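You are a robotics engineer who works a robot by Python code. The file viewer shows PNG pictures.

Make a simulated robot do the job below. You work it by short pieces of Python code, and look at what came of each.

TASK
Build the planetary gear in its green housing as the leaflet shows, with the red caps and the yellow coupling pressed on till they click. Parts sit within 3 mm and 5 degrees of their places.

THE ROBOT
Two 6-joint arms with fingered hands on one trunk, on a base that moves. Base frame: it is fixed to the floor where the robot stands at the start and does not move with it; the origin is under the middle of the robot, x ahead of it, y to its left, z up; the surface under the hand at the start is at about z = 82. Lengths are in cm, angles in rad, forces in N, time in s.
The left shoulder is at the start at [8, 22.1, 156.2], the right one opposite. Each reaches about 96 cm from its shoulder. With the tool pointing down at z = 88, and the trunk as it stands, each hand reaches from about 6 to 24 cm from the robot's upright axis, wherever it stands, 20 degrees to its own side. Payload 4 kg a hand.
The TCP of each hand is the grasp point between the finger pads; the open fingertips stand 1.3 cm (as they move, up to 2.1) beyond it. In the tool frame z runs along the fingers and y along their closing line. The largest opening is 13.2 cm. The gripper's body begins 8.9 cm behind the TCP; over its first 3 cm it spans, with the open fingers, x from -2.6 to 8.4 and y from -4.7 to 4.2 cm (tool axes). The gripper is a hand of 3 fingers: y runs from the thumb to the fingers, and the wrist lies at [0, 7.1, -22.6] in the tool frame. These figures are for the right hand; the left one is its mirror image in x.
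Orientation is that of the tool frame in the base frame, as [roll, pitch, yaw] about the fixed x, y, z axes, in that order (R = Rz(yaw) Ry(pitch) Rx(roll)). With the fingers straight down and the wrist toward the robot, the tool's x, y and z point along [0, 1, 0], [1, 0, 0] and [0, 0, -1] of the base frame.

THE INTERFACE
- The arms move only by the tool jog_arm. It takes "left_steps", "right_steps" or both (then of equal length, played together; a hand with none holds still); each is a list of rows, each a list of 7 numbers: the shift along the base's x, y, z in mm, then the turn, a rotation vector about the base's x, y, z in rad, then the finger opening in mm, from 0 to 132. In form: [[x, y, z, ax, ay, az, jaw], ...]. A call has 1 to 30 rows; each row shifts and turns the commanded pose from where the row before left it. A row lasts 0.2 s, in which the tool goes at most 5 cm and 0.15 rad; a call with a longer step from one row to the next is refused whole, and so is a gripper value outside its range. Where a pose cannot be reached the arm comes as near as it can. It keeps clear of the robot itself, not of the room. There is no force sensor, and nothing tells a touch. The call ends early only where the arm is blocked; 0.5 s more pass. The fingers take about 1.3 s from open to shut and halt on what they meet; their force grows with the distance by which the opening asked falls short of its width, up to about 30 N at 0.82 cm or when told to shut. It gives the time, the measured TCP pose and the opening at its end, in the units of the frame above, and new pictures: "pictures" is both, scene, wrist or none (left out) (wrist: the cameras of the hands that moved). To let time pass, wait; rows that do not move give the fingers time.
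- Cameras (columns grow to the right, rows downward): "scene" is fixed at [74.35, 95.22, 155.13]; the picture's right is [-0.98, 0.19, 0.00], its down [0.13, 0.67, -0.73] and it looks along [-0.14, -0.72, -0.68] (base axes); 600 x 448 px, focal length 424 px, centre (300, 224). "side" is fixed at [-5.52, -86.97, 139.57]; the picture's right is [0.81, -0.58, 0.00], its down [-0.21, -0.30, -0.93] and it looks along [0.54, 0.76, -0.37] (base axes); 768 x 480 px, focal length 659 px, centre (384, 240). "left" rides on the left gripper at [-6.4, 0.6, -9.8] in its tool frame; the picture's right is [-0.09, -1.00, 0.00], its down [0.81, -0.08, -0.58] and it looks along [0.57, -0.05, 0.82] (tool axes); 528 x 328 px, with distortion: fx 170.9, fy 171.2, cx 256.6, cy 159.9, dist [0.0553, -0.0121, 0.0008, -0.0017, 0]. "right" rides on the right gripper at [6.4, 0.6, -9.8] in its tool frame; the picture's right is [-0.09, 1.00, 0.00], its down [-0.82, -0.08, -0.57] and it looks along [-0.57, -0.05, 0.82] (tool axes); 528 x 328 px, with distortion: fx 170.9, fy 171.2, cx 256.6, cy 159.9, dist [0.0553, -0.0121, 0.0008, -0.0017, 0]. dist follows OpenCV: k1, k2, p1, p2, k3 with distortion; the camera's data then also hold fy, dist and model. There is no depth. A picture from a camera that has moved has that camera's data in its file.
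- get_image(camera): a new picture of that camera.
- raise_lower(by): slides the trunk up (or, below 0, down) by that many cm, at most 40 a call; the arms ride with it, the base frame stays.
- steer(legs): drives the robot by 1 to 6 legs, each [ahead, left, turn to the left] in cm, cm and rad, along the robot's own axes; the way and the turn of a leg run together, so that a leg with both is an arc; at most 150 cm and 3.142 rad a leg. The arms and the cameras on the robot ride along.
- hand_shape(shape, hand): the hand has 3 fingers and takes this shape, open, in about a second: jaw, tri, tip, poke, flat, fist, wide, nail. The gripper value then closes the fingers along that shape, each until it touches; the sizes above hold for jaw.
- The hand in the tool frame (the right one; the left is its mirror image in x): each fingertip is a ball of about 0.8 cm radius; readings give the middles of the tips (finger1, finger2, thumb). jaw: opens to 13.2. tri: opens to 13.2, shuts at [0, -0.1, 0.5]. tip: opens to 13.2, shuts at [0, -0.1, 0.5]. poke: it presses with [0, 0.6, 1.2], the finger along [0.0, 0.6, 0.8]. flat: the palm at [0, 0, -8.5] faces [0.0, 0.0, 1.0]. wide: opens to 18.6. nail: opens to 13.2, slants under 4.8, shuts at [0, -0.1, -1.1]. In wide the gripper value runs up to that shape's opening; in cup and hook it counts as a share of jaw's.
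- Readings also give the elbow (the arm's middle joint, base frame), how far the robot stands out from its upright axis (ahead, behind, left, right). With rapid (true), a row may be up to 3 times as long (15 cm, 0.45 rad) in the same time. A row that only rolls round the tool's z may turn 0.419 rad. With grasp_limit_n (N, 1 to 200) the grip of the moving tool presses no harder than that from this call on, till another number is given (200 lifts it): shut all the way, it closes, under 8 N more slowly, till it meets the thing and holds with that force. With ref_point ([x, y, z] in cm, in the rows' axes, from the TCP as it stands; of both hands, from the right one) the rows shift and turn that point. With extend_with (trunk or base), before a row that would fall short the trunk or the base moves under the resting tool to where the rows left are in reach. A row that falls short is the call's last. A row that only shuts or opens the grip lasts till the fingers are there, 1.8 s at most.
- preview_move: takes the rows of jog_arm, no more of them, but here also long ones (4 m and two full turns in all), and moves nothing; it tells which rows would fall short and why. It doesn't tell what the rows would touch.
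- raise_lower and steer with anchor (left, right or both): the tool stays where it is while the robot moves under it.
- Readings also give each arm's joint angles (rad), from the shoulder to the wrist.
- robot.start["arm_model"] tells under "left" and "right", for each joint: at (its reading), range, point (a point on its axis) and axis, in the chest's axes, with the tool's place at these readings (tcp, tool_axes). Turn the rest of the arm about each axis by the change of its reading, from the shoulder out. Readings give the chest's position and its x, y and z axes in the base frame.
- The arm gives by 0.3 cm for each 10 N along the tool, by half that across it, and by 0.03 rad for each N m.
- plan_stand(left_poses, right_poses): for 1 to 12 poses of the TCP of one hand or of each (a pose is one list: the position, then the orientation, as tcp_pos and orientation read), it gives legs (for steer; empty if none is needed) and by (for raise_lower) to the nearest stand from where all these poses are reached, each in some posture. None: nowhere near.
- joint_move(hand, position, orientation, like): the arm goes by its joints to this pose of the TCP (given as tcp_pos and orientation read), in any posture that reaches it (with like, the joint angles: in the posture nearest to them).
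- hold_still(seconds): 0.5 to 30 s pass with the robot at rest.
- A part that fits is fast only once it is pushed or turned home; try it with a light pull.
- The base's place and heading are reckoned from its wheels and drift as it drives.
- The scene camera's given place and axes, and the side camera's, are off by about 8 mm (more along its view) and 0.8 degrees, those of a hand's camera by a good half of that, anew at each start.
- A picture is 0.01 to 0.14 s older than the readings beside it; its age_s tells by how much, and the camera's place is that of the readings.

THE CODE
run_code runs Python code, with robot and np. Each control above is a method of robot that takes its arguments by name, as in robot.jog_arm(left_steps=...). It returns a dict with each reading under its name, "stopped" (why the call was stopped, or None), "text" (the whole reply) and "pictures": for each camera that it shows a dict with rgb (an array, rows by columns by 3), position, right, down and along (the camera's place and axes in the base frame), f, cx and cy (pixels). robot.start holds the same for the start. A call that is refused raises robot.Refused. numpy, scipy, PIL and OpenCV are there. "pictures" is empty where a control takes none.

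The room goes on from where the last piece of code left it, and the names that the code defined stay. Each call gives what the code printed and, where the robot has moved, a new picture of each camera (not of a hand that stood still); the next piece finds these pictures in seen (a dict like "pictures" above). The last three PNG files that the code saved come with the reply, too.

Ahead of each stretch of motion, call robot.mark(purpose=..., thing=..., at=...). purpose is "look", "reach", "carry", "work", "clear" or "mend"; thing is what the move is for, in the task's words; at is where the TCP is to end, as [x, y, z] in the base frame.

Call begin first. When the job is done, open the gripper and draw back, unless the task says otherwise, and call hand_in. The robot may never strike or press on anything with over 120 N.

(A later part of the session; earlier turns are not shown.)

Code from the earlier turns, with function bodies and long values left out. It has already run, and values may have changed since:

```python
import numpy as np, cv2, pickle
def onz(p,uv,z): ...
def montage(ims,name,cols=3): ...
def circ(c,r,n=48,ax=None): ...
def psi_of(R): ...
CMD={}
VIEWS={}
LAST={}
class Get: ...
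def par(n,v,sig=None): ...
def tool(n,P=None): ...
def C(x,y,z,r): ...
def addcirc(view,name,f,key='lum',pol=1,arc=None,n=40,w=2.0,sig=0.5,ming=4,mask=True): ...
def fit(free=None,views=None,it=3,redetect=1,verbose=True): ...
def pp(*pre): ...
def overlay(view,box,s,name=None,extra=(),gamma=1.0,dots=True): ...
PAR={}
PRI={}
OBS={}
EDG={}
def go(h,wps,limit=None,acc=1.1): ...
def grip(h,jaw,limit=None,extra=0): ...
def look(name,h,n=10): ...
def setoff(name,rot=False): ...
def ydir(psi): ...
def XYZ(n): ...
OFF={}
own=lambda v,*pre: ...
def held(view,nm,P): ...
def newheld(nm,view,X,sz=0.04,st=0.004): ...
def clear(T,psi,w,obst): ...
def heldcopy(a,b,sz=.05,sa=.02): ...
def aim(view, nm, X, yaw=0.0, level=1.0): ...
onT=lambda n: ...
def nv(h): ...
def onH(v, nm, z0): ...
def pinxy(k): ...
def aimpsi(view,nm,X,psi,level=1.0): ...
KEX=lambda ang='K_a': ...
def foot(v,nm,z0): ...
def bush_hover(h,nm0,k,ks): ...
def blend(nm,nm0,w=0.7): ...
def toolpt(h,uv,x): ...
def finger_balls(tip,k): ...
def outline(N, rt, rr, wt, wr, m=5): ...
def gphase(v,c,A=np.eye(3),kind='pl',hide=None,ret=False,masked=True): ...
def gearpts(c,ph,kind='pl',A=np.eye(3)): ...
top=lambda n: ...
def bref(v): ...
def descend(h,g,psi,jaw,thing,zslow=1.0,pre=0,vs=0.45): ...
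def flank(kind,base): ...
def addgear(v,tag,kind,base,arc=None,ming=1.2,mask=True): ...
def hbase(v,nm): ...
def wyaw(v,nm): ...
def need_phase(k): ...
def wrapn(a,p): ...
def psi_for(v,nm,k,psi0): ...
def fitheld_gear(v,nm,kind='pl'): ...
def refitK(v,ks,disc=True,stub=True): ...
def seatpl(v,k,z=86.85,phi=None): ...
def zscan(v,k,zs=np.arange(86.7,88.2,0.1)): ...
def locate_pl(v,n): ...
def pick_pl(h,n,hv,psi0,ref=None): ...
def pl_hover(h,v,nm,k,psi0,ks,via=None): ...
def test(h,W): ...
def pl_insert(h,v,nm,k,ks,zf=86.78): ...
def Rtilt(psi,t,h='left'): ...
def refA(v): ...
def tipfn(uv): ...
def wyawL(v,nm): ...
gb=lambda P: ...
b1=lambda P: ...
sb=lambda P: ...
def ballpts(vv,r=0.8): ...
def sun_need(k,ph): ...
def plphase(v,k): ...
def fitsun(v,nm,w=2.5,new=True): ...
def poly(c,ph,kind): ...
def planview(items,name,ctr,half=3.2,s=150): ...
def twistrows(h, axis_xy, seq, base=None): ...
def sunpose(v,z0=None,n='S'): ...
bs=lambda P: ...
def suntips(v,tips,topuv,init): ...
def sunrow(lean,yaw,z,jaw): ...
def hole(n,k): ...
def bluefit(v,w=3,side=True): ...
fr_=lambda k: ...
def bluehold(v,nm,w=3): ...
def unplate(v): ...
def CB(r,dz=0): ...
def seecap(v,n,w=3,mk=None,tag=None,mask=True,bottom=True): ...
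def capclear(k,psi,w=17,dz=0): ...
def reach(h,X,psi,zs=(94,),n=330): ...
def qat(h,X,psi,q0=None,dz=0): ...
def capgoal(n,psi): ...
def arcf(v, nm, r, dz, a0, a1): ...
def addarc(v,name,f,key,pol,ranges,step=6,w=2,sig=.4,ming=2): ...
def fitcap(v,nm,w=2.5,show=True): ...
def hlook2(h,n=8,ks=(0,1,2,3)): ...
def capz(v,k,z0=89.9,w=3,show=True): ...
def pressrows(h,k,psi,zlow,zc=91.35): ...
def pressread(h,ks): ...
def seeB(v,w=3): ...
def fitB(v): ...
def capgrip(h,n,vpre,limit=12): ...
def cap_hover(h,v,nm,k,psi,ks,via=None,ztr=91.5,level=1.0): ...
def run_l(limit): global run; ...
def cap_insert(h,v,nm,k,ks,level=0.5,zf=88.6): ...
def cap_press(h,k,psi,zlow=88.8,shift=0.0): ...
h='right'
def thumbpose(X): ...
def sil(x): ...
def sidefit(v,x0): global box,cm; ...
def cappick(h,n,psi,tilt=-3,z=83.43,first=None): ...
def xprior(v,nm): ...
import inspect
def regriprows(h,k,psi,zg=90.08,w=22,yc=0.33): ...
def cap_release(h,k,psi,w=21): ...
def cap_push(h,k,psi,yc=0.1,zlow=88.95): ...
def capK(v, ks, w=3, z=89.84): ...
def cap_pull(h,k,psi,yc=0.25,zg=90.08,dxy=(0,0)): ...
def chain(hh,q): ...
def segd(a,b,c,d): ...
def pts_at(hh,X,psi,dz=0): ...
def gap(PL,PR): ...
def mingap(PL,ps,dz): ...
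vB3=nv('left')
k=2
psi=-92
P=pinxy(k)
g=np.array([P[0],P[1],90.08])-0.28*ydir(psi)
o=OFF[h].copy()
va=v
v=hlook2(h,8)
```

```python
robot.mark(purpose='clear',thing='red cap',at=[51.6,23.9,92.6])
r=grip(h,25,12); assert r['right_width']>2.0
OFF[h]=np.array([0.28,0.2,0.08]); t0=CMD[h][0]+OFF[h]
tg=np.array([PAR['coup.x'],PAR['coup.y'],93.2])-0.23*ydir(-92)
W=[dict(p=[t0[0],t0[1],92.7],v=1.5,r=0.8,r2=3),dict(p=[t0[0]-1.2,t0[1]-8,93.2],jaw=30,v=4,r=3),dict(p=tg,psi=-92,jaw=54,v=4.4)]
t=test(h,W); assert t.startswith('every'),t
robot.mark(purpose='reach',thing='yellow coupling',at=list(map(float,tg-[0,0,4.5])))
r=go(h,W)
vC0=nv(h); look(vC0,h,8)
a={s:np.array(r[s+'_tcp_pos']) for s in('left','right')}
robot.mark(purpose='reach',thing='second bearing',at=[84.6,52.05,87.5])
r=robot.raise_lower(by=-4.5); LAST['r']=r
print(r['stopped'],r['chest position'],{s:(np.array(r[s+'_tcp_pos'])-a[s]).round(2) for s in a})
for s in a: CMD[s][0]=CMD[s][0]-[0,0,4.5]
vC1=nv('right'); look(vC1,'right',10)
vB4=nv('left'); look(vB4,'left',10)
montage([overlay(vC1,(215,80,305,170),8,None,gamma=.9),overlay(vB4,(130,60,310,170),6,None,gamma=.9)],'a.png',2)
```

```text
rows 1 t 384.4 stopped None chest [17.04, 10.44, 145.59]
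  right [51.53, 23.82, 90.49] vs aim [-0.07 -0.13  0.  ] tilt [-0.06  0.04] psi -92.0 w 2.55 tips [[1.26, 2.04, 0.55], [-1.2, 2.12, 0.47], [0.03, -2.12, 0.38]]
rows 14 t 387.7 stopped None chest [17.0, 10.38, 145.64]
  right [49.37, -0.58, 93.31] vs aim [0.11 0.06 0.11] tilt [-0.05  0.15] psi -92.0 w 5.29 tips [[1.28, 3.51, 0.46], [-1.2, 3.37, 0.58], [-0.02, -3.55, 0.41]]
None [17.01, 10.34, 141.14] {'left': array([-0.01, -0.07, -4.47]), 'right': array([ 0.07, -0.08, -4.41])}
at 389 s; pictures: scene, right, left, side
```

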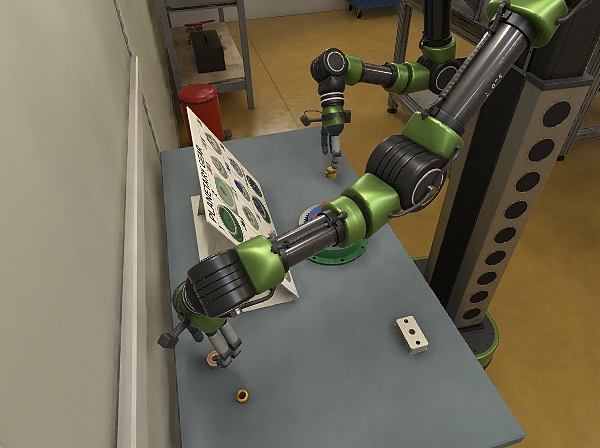

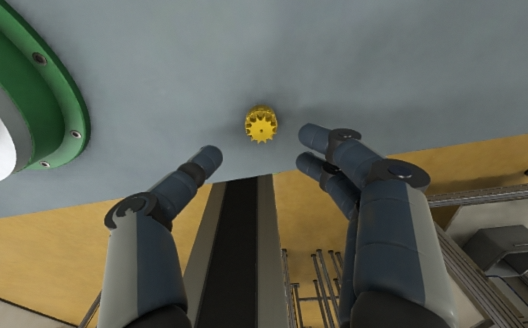

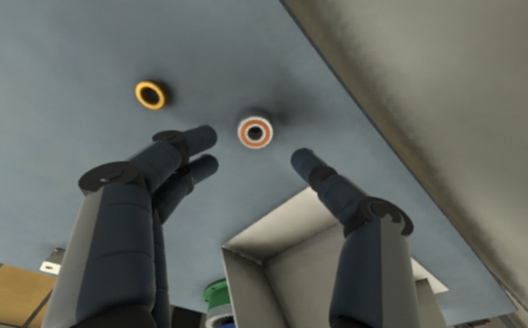

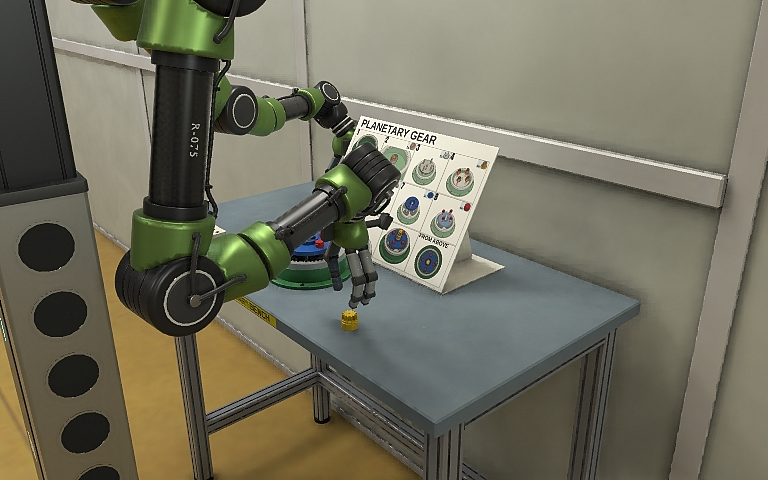

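```python
h='left'
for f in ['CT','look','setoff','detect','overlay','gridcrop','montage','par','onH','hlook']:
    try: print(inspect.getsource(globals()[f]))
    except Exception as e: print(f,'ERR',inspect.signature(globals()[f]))
print({k_:round(PAR[k_],3) for k_ in PAR if k_.startswith('bear') or k_.startswith('sp') or k_.startswith('coup')})
for q in (vB3,vB4): bref(q)
fit(lambda k_: k_.startswith('bear2.') or k_.startswith(vB3+'.') or k_.startswith(vB4+'.'),[vB3,vB4],redetect=3,verbose=0); pp('bear2.'); setoff(vB4)
montage([overlay(vB3,(145,55,285,145),5.5,None,gamma=.9),overlay(vB4,(125,65,285,165),5,None,gamma=.9)],'c.png',2)
```

```text
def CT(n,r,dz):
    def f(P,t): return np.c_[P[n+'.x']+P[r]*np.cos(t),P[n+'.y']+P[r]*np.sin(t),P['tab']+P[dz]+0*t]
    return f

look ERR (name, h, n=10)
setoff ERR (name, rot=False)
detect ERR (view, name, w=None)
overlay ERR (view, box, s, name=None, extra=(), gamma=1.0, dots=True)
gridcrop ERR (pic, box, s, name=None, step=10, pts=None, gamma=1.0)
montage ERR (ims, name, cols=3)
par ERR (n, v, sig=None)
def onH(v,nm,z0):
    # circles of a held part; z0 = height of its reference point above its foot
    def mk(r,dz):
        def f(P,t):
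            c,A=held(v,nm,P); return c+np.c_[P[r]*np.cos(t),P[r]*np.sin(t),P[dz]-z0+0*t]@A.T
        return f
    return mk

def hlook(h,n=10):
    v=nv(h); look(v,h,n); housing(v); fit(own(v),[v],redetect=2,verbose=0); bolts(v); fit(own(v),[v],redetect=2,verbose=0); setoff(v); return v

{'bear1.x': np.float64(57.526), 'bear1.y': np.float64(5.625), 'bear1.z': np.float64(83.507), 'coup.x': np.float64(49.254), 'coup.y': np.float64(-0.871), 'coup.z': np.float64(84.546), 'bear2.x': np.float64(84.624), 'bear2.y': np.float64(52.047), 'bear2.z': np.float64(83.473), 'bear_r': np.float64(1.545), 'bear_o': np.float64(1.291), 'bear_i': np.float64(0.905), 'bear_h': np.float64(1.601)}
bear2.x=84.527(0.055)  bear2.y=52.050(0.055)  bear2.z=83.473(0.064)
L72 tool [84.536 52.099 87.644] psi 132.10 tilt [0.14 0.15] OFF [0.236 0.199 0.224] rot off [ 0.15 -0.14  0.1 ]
at 389 s; pictures: c.png
```

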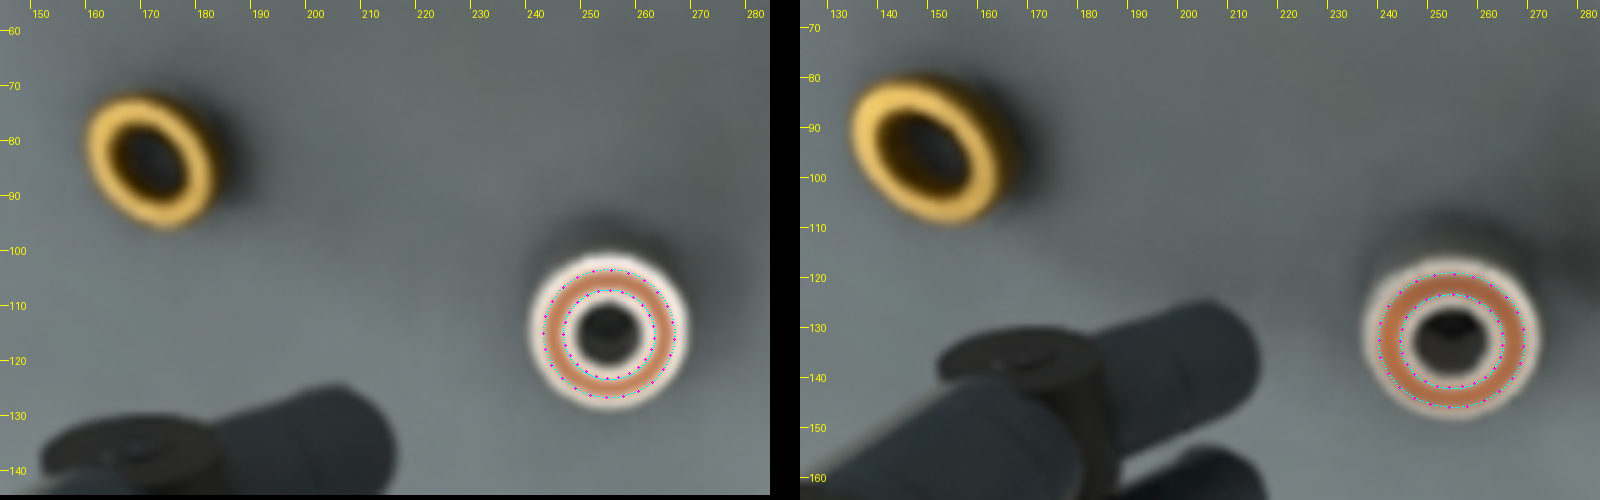

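```python
par('sp.x',80.2,1.0); par('sp.y',60.2,1.0); par('sp_ro',1.15,0.3); par('sp_ri',0.7,0.3); par('sp_h',0.45,0.3)
def seesp(v,w=3,mk=None,tag='sp',mask=True):
    mk=mk or onT('sp')
    addcirc(v,tag+'o',mk('sp_ro','sp_h'),'lum',1,n=32,w=w,ming=3,mask=mask); addcirc(v,tag+'i',mk('sp_ri','sp_h'),'lum',-1,n=24,w=w,ming=3,mask=mask)
X=onz(vB4,np.array([[149.5,95]]),82.36) if False else None
for q in (vB3,vB4): seesp(q,5)
fit(own('sp.'),[vB3,vB4],redetect=2,verbose=0)
for q in (vB3,vB4): seesp(q,2.5)
fit(lambda k_:k_.startswith('sp.') or k_.startswith('sp_'),[vB3,vB4],redetect=3,verbose=0); pp('sp')
ex=[circ(np.array([PAR['sp.x'],PAR['sp.y'],PAR['tab']]),PAR[r_],40) for r_ in('sp_ro','sp_ri')]
montage([overlay(vB3,(150,62,195,107),15,None,ex,gamma=.7),overlay(vB4,(128,72,178,122),14,None,ex,gamma=.7)],'c.png',2)
Kc_=np.array([PAR['K.x'],PAR['K.y'],0])
ob={'hub':(Kc_,0,2.03,88,89.4)}
for j in range(4): ob['c%d'%j]=(pinxy(j),0,0.86,88,89.84)
for ps in (96,110,125,132,141,150):
    for z in (90.8,91.0):
        print(ps,z,[min(clear(Kc_+[0,0,z]-0.23*ydir(ps),ps,w,ob).items(),key=lambda a:a[1]) for w in (28,38)],clear(Kc_+[0,0,z]-0.23*ydir(ps),ps,38,ob))
```

```text
sp.x=80.394(0.046)  sp.y=59.811(0.017)  sp_ro=1.013(0.008)  sp_ri=0.679(0.007)  sp_h=1.077(0.082)
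96 90.8 [('c3', np.float64(-0.01)), ('c3', np.float64(-0.28))] {'hub': np.float64(0.39), 'c0': np.float64(2.15), 'c1': np.float64(0.4), 'c2': np.float64(2.18), 'c3': np.float64(-0.28)}
96 91.0 [('c3', np.float64(0.13)), ('c3', np.float64(-0.09))] {'hub': np.float64(0.55), 'c0': np.float64(2.18), 'c1': np.float64(0.51), 'c2': np.float64(2.21), 'c3': np.float64(-0.09)}
110 90.8 [('c3', np.float64(0.13)), ('c3', np.float64(-0.15))] {'hub': np.float64(0.39), 'c0': np.float64(2.72), 'c1': np.float64(-0.01), 'c2': np.float64(1.53), 'c3': np.float64(-0.15)}
110 91.0 [('c3', np.float64(0.25)), ('c3', np.float64(0.02))] {'hub': np.float64(0.55), 'c0': np.float64(2.76), 'c1': np.float64(0.13), 'c2': np.float64(1.58), 'c3': np.float64(0.02)}
125 90.8 [('hub', np.float64(0.18)), ('c1', np.float64(-0.14))] {'hub': np.float64(0.39), 'c0': np.float64(2.0), 'c1': np.float64(-0.14), 'c2': np.float64(0.83), 'c3': np.float64(0.39)}
125 91.0 [('c1', np.float64(0.32)), ('c1', np.float64(0.02))] {'hub': np.float64(0.55), 'c0': np.float64(2.05), 'c1': np.float64(0.02), 'c2': np.float64(0.9), 'c3': np.float64(0.5)}
132 90.8 [('hub', np.float64(0.18)), ('c1', np.float64(-0.06))] {'hub': np.float64(0.39), 'c0': np.float64(1.66), 'c1': np.float64(-0.06), 'c2': np.float64(0.53), 'c3': np.float64(0.72)}
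132 91.0 [('c1', np.float64(0.33)), ('c1', np.float64(0.09))] {'hub': np.float64(0.55), 'c0': np.float64(1.71), 'c1': np.float64(0.09), 'c2': np.float64(0.61), 'c3': np.float64(0.81)}
141 90.8 [('hub', np.float64(0.18)), ('c1', np.float64(0.17))] {'hub': np.float64(0.39), 'c0': np.float64(1.2), 'c1': np.float64(0.17), 'c2': np.float64(0.19), 'c3': np.float64(1.17)}
141 91.0 [('hub', np.float64(0.37)), ('c1', np.float64(0.28))] {'hub': np.float64(0.55), 'c0': np.float64(1.27), 'c1': np.float64(0.28), 'c2': np.float64(0.3), 'c3': np.float64(1.24)}
150 90.8 [('hub', np.float64(0.18)), ('c2', np.float64(-0.05))] {'hub': np.float64(0.39), 'c0': np.float64(0.76), 'c1': np.float64(0.5), 'c2': np.float64(-0.05), 'c3': np.float64(1.62)}
150 91.0 [('c2', np.float64(0.33)), ('c2', np.float64(0.1))] {'hub': np.float64(0.55), 'c0': np.float64(0.84), 'c1': np.float64(0.59), 'c2': np.float64(0.1), 'c3': np.float64(1.68)}
at 389 s; pictures: c.png
```

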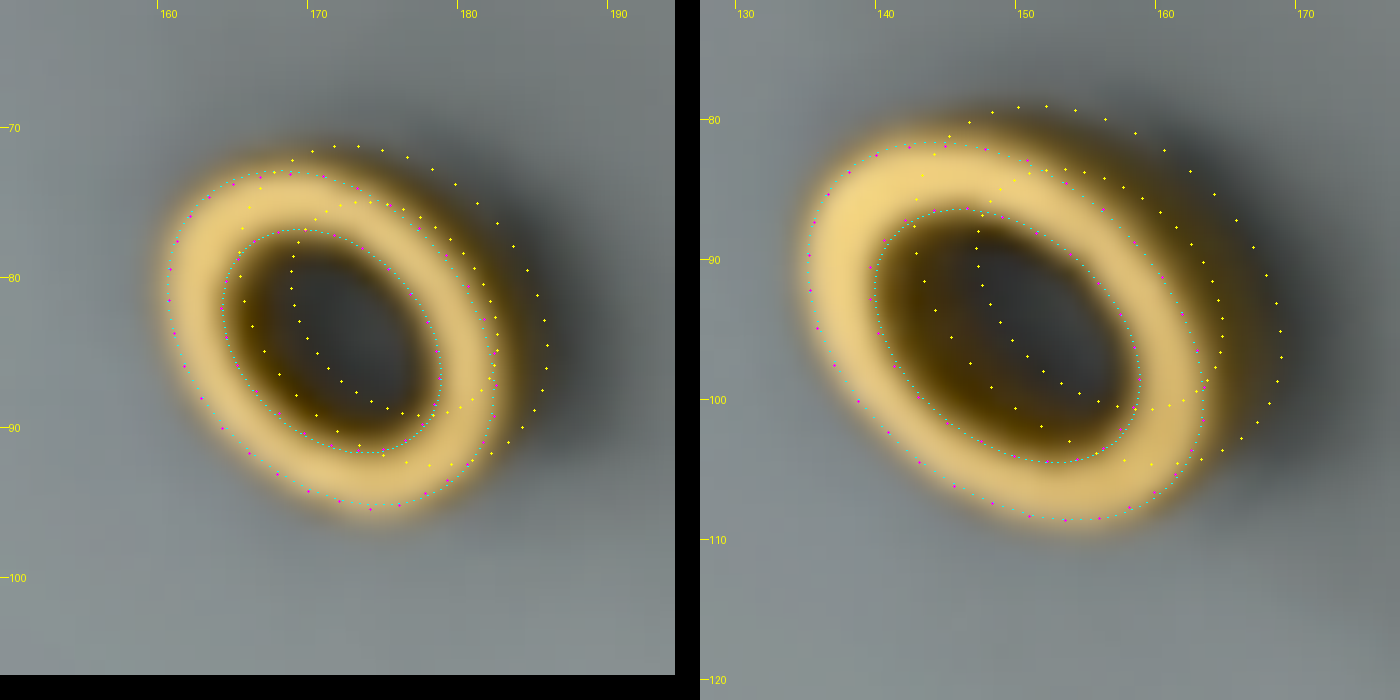

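```python
psi=132; n='bear2'
g=np.array([PAR[n+'.x'],PAR[n+'.y'],83.6])-0.23*ydir(psi)
OFF[h]=np.array([0.25,0.19,0.17])
W=[dict(p=g+[0,0,2.4],psi=psi,v=1.2,r=0.3),dict(p=g+[0,0,0.9],jaw=46,v=0.8),dict(p=g,v=0.45)]
t=test(h,W); assert t.startswith('every'),t
robot.mark(purpose='reach',thing='second bearing',at=list(map(float,g)))
r=go(h,W)
v=nv(h); look(v,h,8); bref(v); fit(own(v),[v],redetect=3,verbose=0); setoff(v); print('miss',tool(v)[0]-g); vpre=v
overlay(v,(195,105,315,195),8,'a.png',gamma=.8)
```

```text
rows 6 t 390.3 stopped None chest [16.98, 10.33, 141.15]
  left [84.7, 51.79, 83.48] vs aim [ 0.02 -0.09 -0.12] tilt [0.15 0.09] psi 132.1 w 4.53 tips [[-1.24, 3.05, 0.67], [1.22, 3.05, 0.44], [-0.05, -3.17, 0.34]]
L73 tool [84.616 51.874 83.478] psi 132.05 tilt [0.12 0.14] OFF [0.185 0.185 0.048] rot off [ 0.14 -0.12  0.05]
miss [-0.065 -0.005 -0.122]
at 390 s; pictures: scene, left, side, a.png
```

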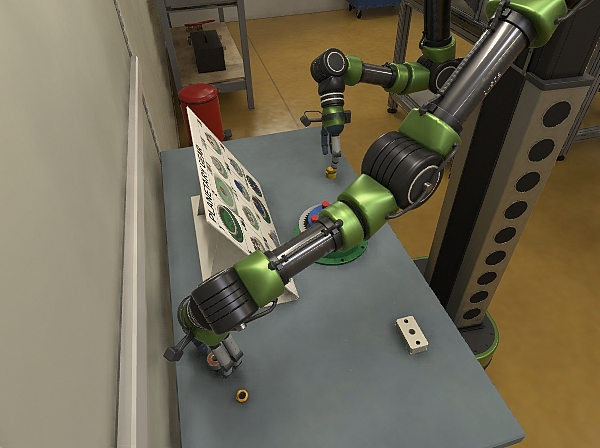

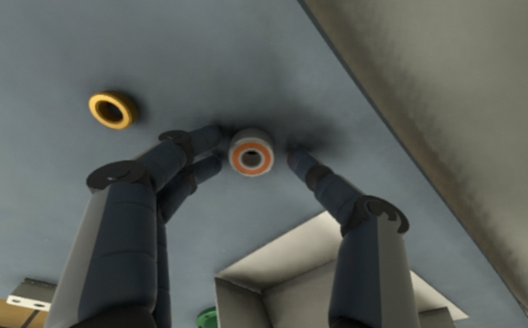

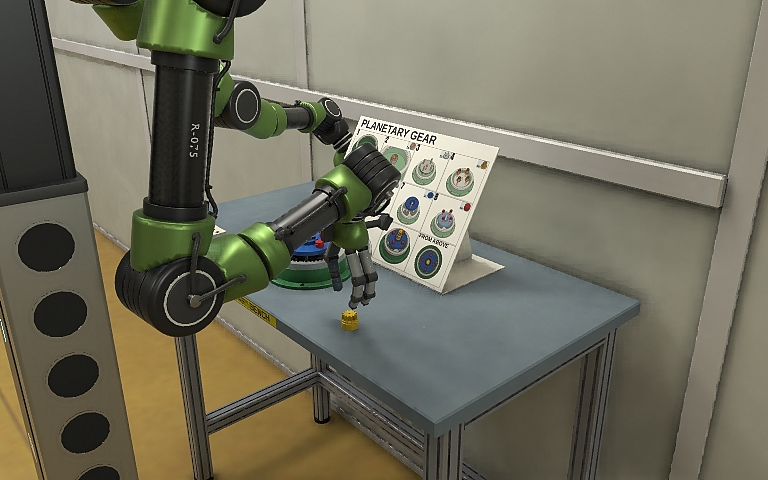

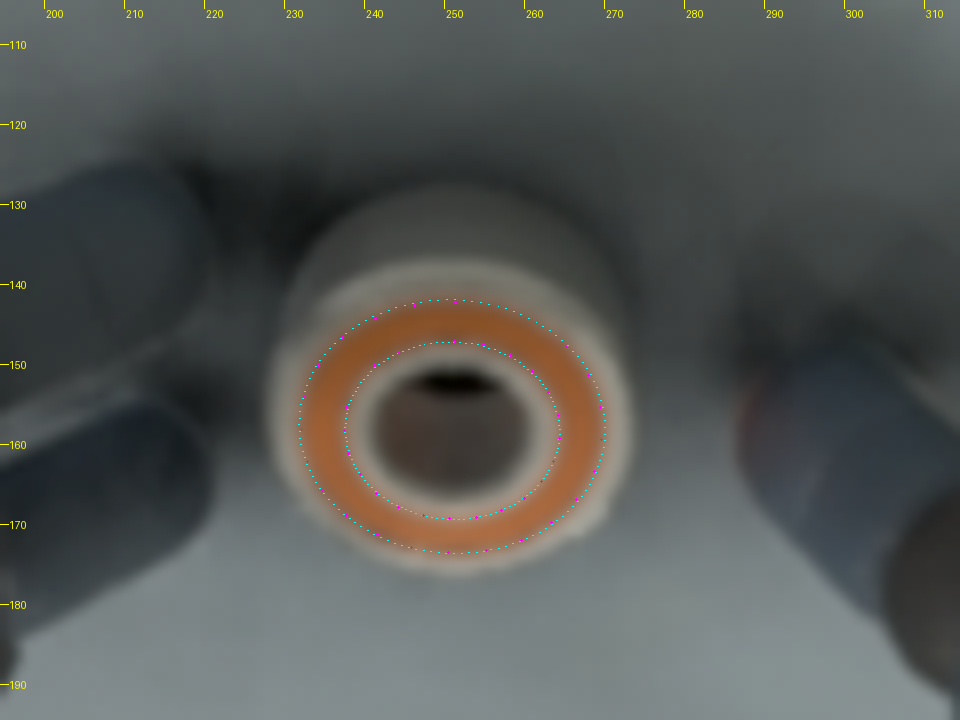

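```python
vB5=vpre
r=grip(h,0,limit=9,extra=1)
v=nv(h); look(v,h,8)
for i in range(3): PAR['%s.t%d'%(v,i)]=(tool(vpre)[0]-VIEWS[v]['T0'][0])[i]
nm='h'+v; newheld(nm,v,[PAR[n+'.x'],PAR[n+'.y'],PAR['tab']+PAR['bear_h']],0.02,0.02)
BH=PAR['bear_h']
def fitbear(v,nm,w=3):
    mk=onH(v,nm,BH)
    addcirc(v,'hbo',mk('bear_o','bear_h'),'orange',1,n=32,w=w,mask=False); addcirc(v,'hbi',mk('bear_i','bear_h'),'orange',-1,n=32,w=w,mask=False)
    addcirc(v,'hbt',mk('bear_r','bear_h'),'lum',1,n=48,w=1.5,mask=True,ming=4)
    addcirc(v,'hbb',mk('bear_r','zero'),'lum',1,n=48,w=1.5,arc=(0,40),mask=True,ming=1.5,sig=0.7)
    fit(own(nm),[v],redetect=3,verbose=0); pp(nm+'.'); c,A=held(v,nm,Get(PAR))
    print('n',[len(OBS[(v,k_)]['uv']) if (v,k_) in OBS else 0 for k_ in('hbo','hbi','hbt','hbb')],'foot',foot(v,nm,BH),'tilt',np.degrees(A[:2,2]).round(1))
fitbear(v,nm)
overlay(v,(195,105,315,195),8,'a.png',gamma=.8)
```

```text
rows 2 t 391.7 stopped None chest [16.97, 10.34, 141.14]
  left [84.69, 51.79, 83.46] vs aim [ 0.07 -0.08 -0.02] tilt [0.19 0.05] psi 132.1 w 2.5 tips [[-1.21, 2.07, 0.47], [1.31, 2.07, 0.47], [-0.02, -2.15, 0.42]]
hL74.x=-0.010(0.013)  hL74.y=0.052(0.006)  hL74.z=-0.028(0.018)  hL74.a=-0.001(0.011)  hL74.b=0.005(0.008)
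n [32, 32, 26, 10] foot [84.586 51.919 81.905] tilt [ 0.1 -0. ]
at 392 s; pictures: scene, left, side, a.png
```

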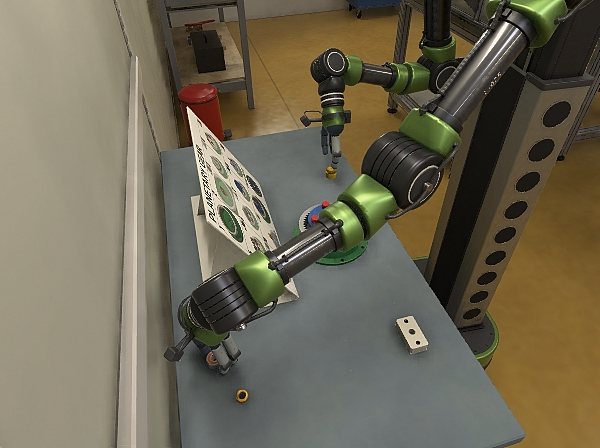

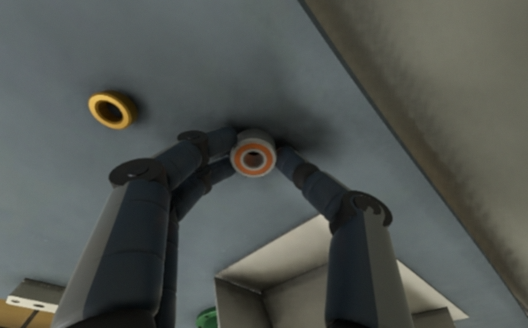

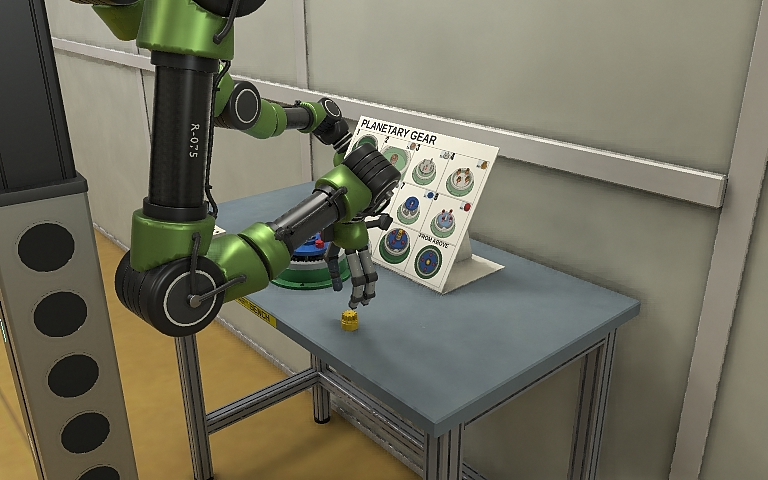

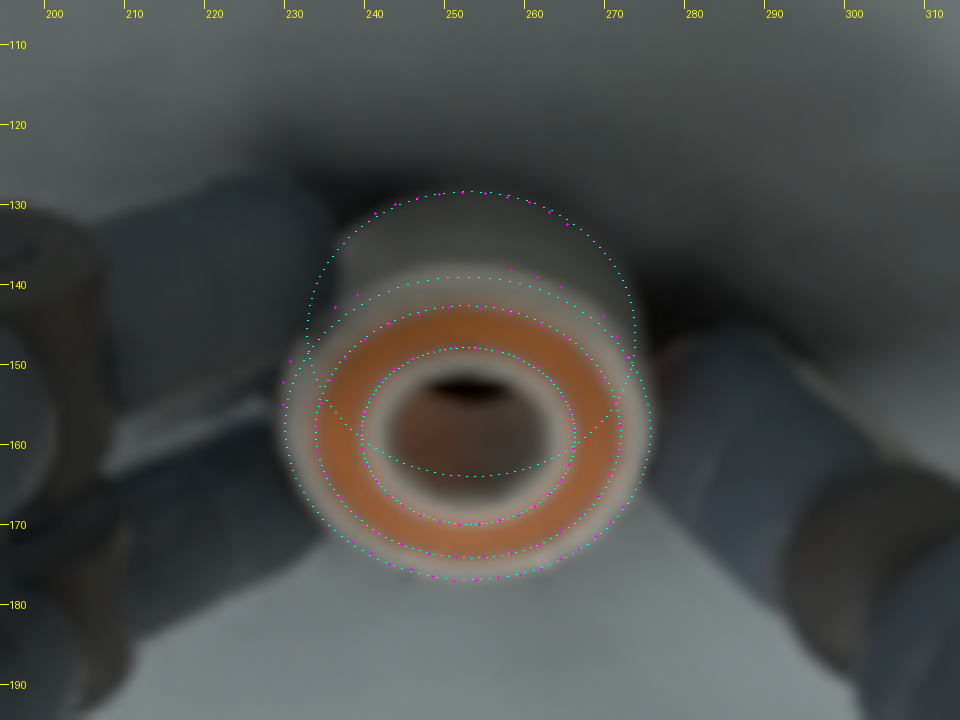

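```python
print({k_:round(PAR[k_],3) for k_ in PAR if k_.startswith('sun') or k_.startswith('S.') or k_.startswith('bl')})
def seeshaft(v,n='ST',w=3):
    for q in [q for q in OBS if q[1].startswith(n) and q[0]==v]: OBS.pop(q); EDG.pop(q,None)
    addcirc(v,n+'t',C(n+'.x',n+'.y',n+'.z','st_r'),'lum',1,n=24,w=w,ming=4)
def seehub(v,n='HB',w=3):
    addcirc(v,n+'i',C(n+'.x',n+'.y',n+'.z','hb_ri'),'lum',-1,n=40,w=w,ming=3); addcirc(v,n+'o',C(n+'.x',n+'.y',n+'.z','hb_ro'),'lum',1,n=40,w=w,ming=3)
par('st_r',0.456,0.05); par('hb_ri',1.72,0.2); par('hb_ro',2.0,0.2)
for q in ('R102','R109','R110','R111'):
    par('ST.x',55.55,0.3); par('ST.y',23.95,0.3); par('ST.z',92.46,0.02); par('HB.x',55.58,0.3); par('HB.y',23.95,0.3); par('HB.z',89.38,0.03)
    seeshaft(q,w=5); seehub(q); fit(lambda k_:k_[:3] in('ST.','HB.') or k_ in('hb_ri','hb_ro','st_r'),[q],redetect=3,verbose=0); print(q,XYZ('ST').round(2),XYZ('HB').round(2),[round(PAR[k_],3) for k_ in('st_r','hb_ri','hb_ro')])
overlay('R111',(200,40,300,135),9,'a.png',gamma=.9)
```

```text
{'suntop.x': np.float64(62.192), 'suntop.y': np.float64(49.619), 'suntop.z': np.float64(88.927), 'sun.x': np.float64(62.176), 'sun.y': np.float64(49.616), 'sun_g': np.float64(1.42), 'sun_h': np.float64(6.978), 'sun_rt': np.float64(0.456), 'sun_r': 0.6, 'sun.w': np.float64(0.086), 'S.x': np.float64(55.542), 'S.y': np.float64(23.972), 'S.z': np.float64(86.901), 'S.w': np.float64(0.438), 'S.a': np.float64(-0.001), 'S.b': np.float64(-0.003), 'bl_r': np.float64(5.393), 'bl_t': np.float64(0.825), 'bl_ro': np.float64(2.012), 'bl_ri': np.float64(1.677), 'bl_h': np.float64(1.622), 'bl_rh': np.float64(0.521), 'bl_rc': 0.72, 'bl_f': 0.8, 'bl_0': 0.0, 'blue.x': np.float64(60.468), 'blue.y': np.float64(-20.334), 'blue.w': np.float64(-0.192)}
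R102 [55.53 23.99 92.46] [55.54 24.03 89.38] [np.float64(0.474), np.float64(1.733), np.float64(2.0)]
R109 [55.57 23.93 92.46] [55.57 23.98 89.38] [np.float64(0.465), np.float64(1.728), np.float64(2.001)]
R110 [55.59 23.92 92.46] [55.57 23.97 89.38] [np.float64(0.462), np.float64(1.738), np.float64(2.009)]
R111 [55.67 24.01 92.46] [55.62 24.04 89.38] [np.float64(0.463), np.float64(1.743), np.float64(2.012)]
at 392 s; pictures: a.png
```

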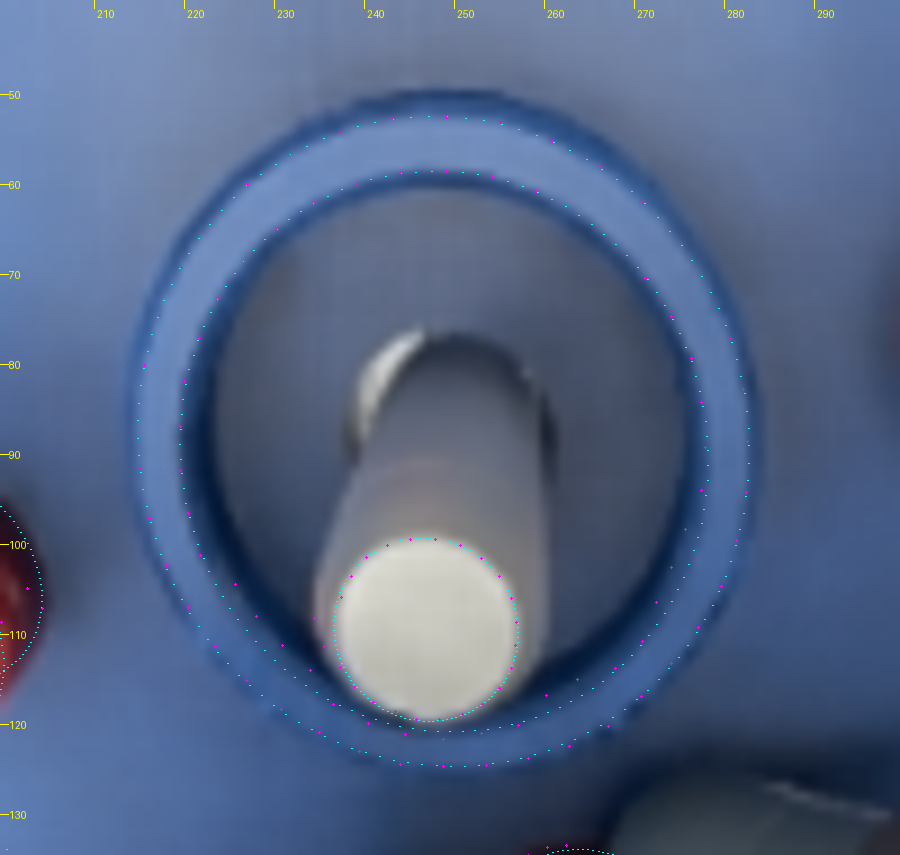

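```python
OFF[h]=np.array([0.3,0.2,0.08]); psi=141
c,A=held(v,nm,Get(PAR)); p0=psi_of(tool(v)[1]); S=np.array([55.62,23.98])
W=[dict(aimpsi(v,nm,[c[0],c[1],87.5],p0,0),v=2.0,r=2.5,r2=5),dict(aimpsi(v,nm,[64,51.5,95],p0+3,0),v=4.4,r=9),dict(aimpsi(v,nm,[57.5,36,98.8],psi,1),v=4.4,r=6),dict(aimpsi(v,nm,[S[0],S[1],97+BH],psi,1),v=3.5)]
t=test(h,W); print(t); assert t.startswith('every')
robot.mark(purpose='carry',thing='second bearing',at=[55.7,23.9,91.0])
r=go(h,W)
nm0=nm; v=hlook2(h,10); nm='h'+v; heldcopy(nm0,nm,0.05,0.03); fitbear(v,nm)
par('ST.x',55.6,0.2); par('ST.y',23.97,0.2); par('ST.z',92.46,0.01); PRI['st_r']=(0.465,0.01); seeshaft(v,w=3); fit(own('ST.'),[v],redetect=3,verbose=0); pp('ST.')
overlay(v,(190,60,320,195),7.5,'a.png',gamma=.8)
```

```text
every row is in reach
rows 20 t 396.2 stopped None chest [16.84, 10.11, 141.09]
  left [55.66, 23.79, 98.75] vs aim [ 0.01 -0.15  0.18] tilt [ 0.12 -0.09] psi 140.9 w 2.43 tips [[-1.21, 2.07, 0.47], [1.31, 2.07, 0.47], [-0.04, -2.07, 0.44]]
L75 tool [55.582 23.856 98.744] psi 140.91 tilt [ 0.16 -0.05] OFF [0.227 0.116 0.252] rot off [-0.06 -0.06 -0.02]
hL75.x=-0.010(0.021)  hL75.y=0.122(0.006)  hL75.z=-0.029(0.031)  hL75.a=0.009(0.014)  hL75.b=0.002(0.010)
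n [32, 32, 4, 10] foot [55.507 23.927 97.172] tilt [-0.5  0.5]
ST.x=55.600(0.009)  ST.y=23.970(0.008)  ST.z=92.460(0.020)
at 396 s; pictures: scene, left, side, a.png
```

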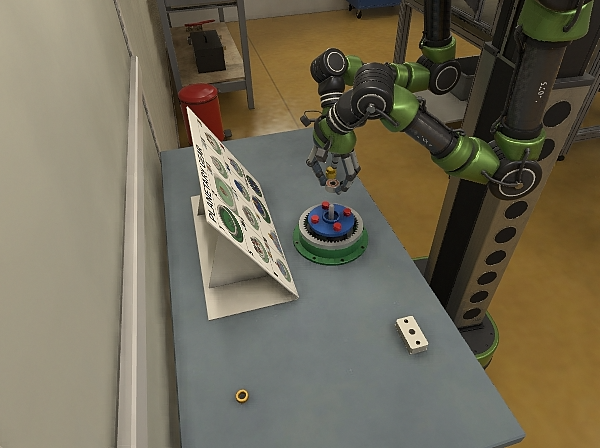

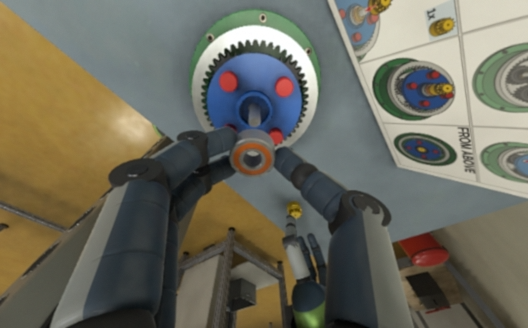

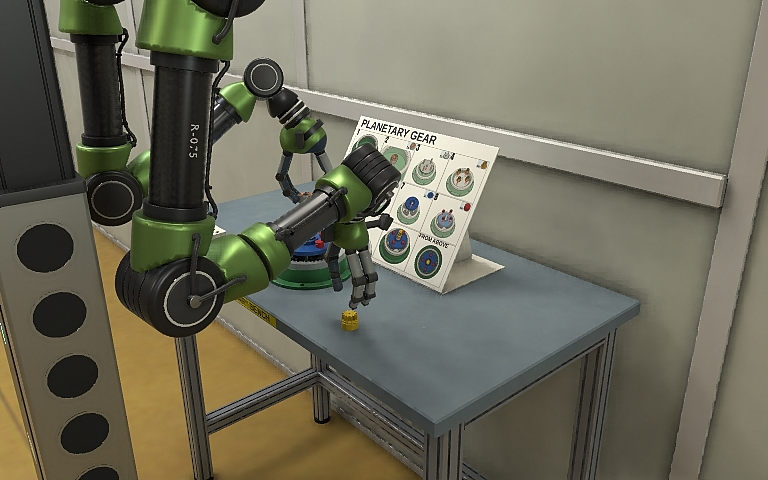

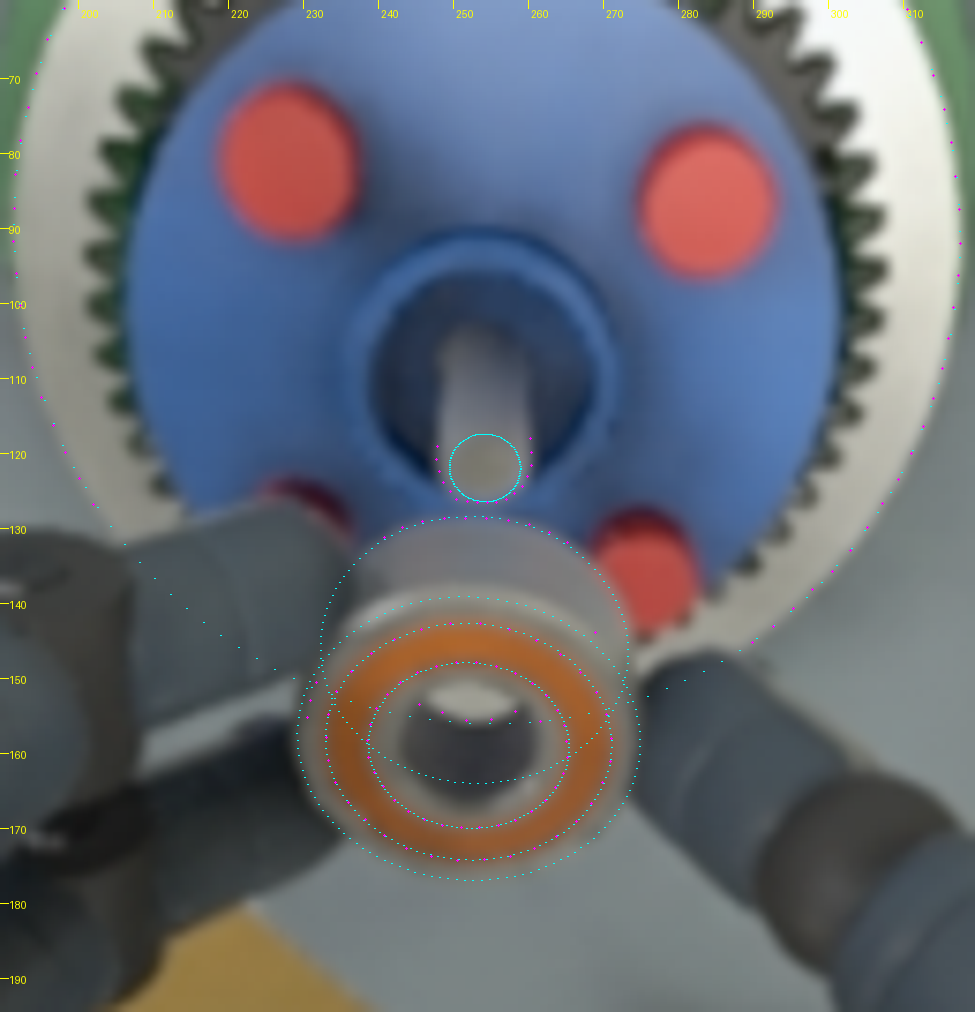

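```python
def stb(P,t): return np.c_[P['ST.x']+0.6*np.cos(t),P['ST.y']+0.6*np.sin(t),P['ST.z']-0.16+0*t]
OBS.pop((v,'STt'),None); EDG.pop((v,'STt'),None)
addcirc(v,'STb',stb,'blue',-1,n=32,w=2.5,arc=(80,180),ming=2,mask=False)
fit(own('ST.'),[v],redetect=3,verbose=0); pp('ST.')
ex=[circ(XYZ('ST'),0.46,30),circ(XYZ('ST')*[1,1,0]+[0,0,88.5],0.6,30)]
par('HB.x',55.58,0.3); par('HB.y',23.95,0.3); par('HB.z',89.38,0.01); seehub(v,w=2); fit(own('HB.'),[v],redetect=3,verbose=0); pp('HB.'); capK(v,[0,1])
overlay(v,(232,86,276,134),20,'a.png',ex,gamma=.8)
```

```text
ST.x=55.600(0.009)  ST.y=23.970(0.008)  ST.z=92.460(0.020)
HB.x=55.580(0.009)  HB.y=23.950(0.005)  HB.z=89.380(0.030)
K [-0.02  0.05  2.1 ] angle 6.31 [(0, 89.84, [17, 10, 11]), (1, 89.84, [16, 10, 10])]
at 396 s; pictures: a.png
```

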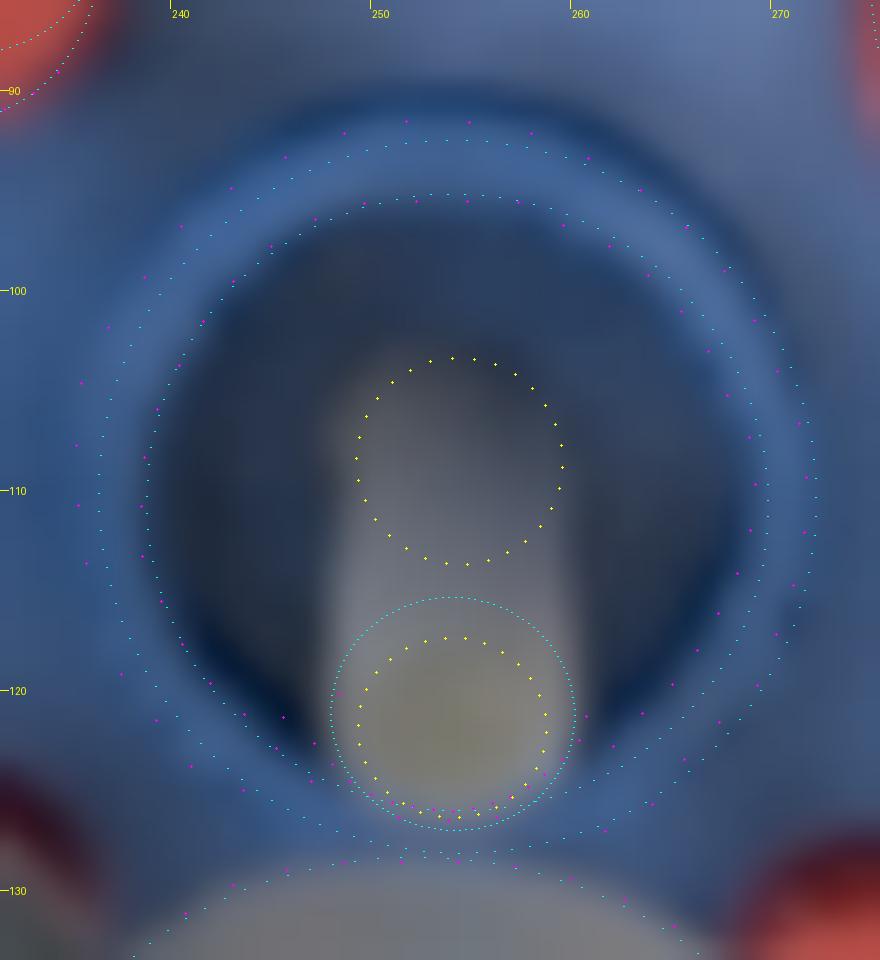

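```python
fit(own('ST'),[v],redetect=3,verbose=0); pp('ST.')
fit(own('HB'),[v],redetect=3,verbose=0); pp('HB.')
ex=[circ(XYZ('ST'),0.46,30),circ(XYZ('ST')*[1,1,0]+[0,0,88.5],0.6,30)]
overlay(v,(232,86,276,134),20,'a.png',ex,gamma=.8)
```

```text
ST.x=55.651(0.024)  ST.y=24.035(0.020)  ST.z=92.460(0.010)
HB.x=55.531(0.011)  HB.y=24.031(0.012)  HB.z=89.380(0.010)
at 396 s; pictures: a.png
```

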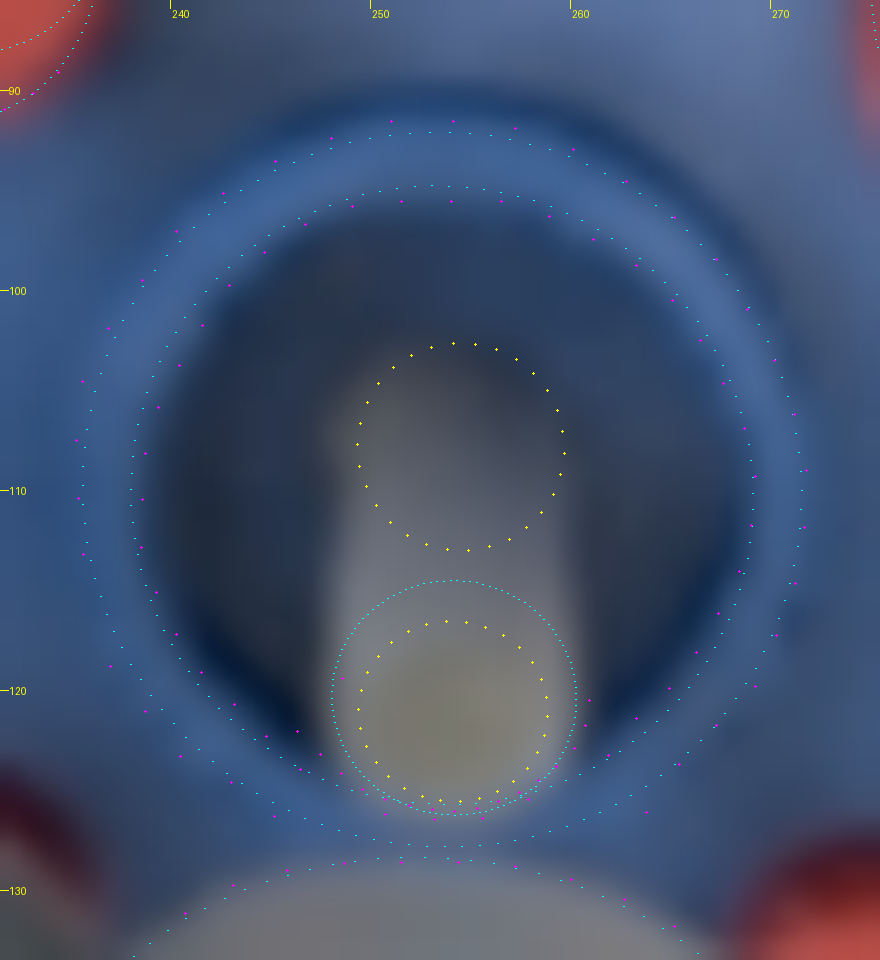

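```python
S=np.array([55.60,24.0])
w=aim(v,nm,[S[0],S[1],93.05+BH],0,1.0)
r=go(h,[dict(p=w['p']+[0,0,1.0],R=w['R'],v=1.6),dict(w,v=0.7)])
nm0=nm; v=hlook2(h,10); nm='h'+v; heldcopy(nm0,nm,0.03,0.02); fitbear(v,nm)
print('foot - tip',foot(v,nm,BH)-[S[0],S[1],92.46])
ex=[circ(np.array([S[0],S[1],z]),r_,30) for z,r_ in((92.46,.46),(88.5,.6),(90.5,.6))]
overlay(v,(200,80,310,190),9,'a.png',ex,gamma=.8)
```

```text
rows 5 t 398.6 stopped None chest [16.84, 10.11, 141.09]
  left [55.67, 23.89, 94.53] vs aim [-0.02 -0.03 -0.09] tilt [-0.44  0.51] psi 140.9 w 2.43 tips [[-1.21, 2.07, 0.47], [1.31, 2.07, 0.47], [-0.04, -2.07, 0.44]]
L76 tool [55.666 24.01  94.457] psi 140.91 tilt [-0.37  0.52] OFF [0.205 0.21  0.088] rot off [ 0.04 -0.04 -0.03]
hL76.x=-0.011(0.016)  hL76.y=0.123(0.006)  hL76.z=-0.038(0.024)  hL76.a=0.015(0.013)  hL76.b=-0.007(0.009)
n [32, 32, 3, 11] foot [55.593 24.104 92.895] tilt [-0.5 -0.3]
foot - tip [-0.007  0.104  0.435]
at 399 s; pictures: scene, left, side, a.png
```

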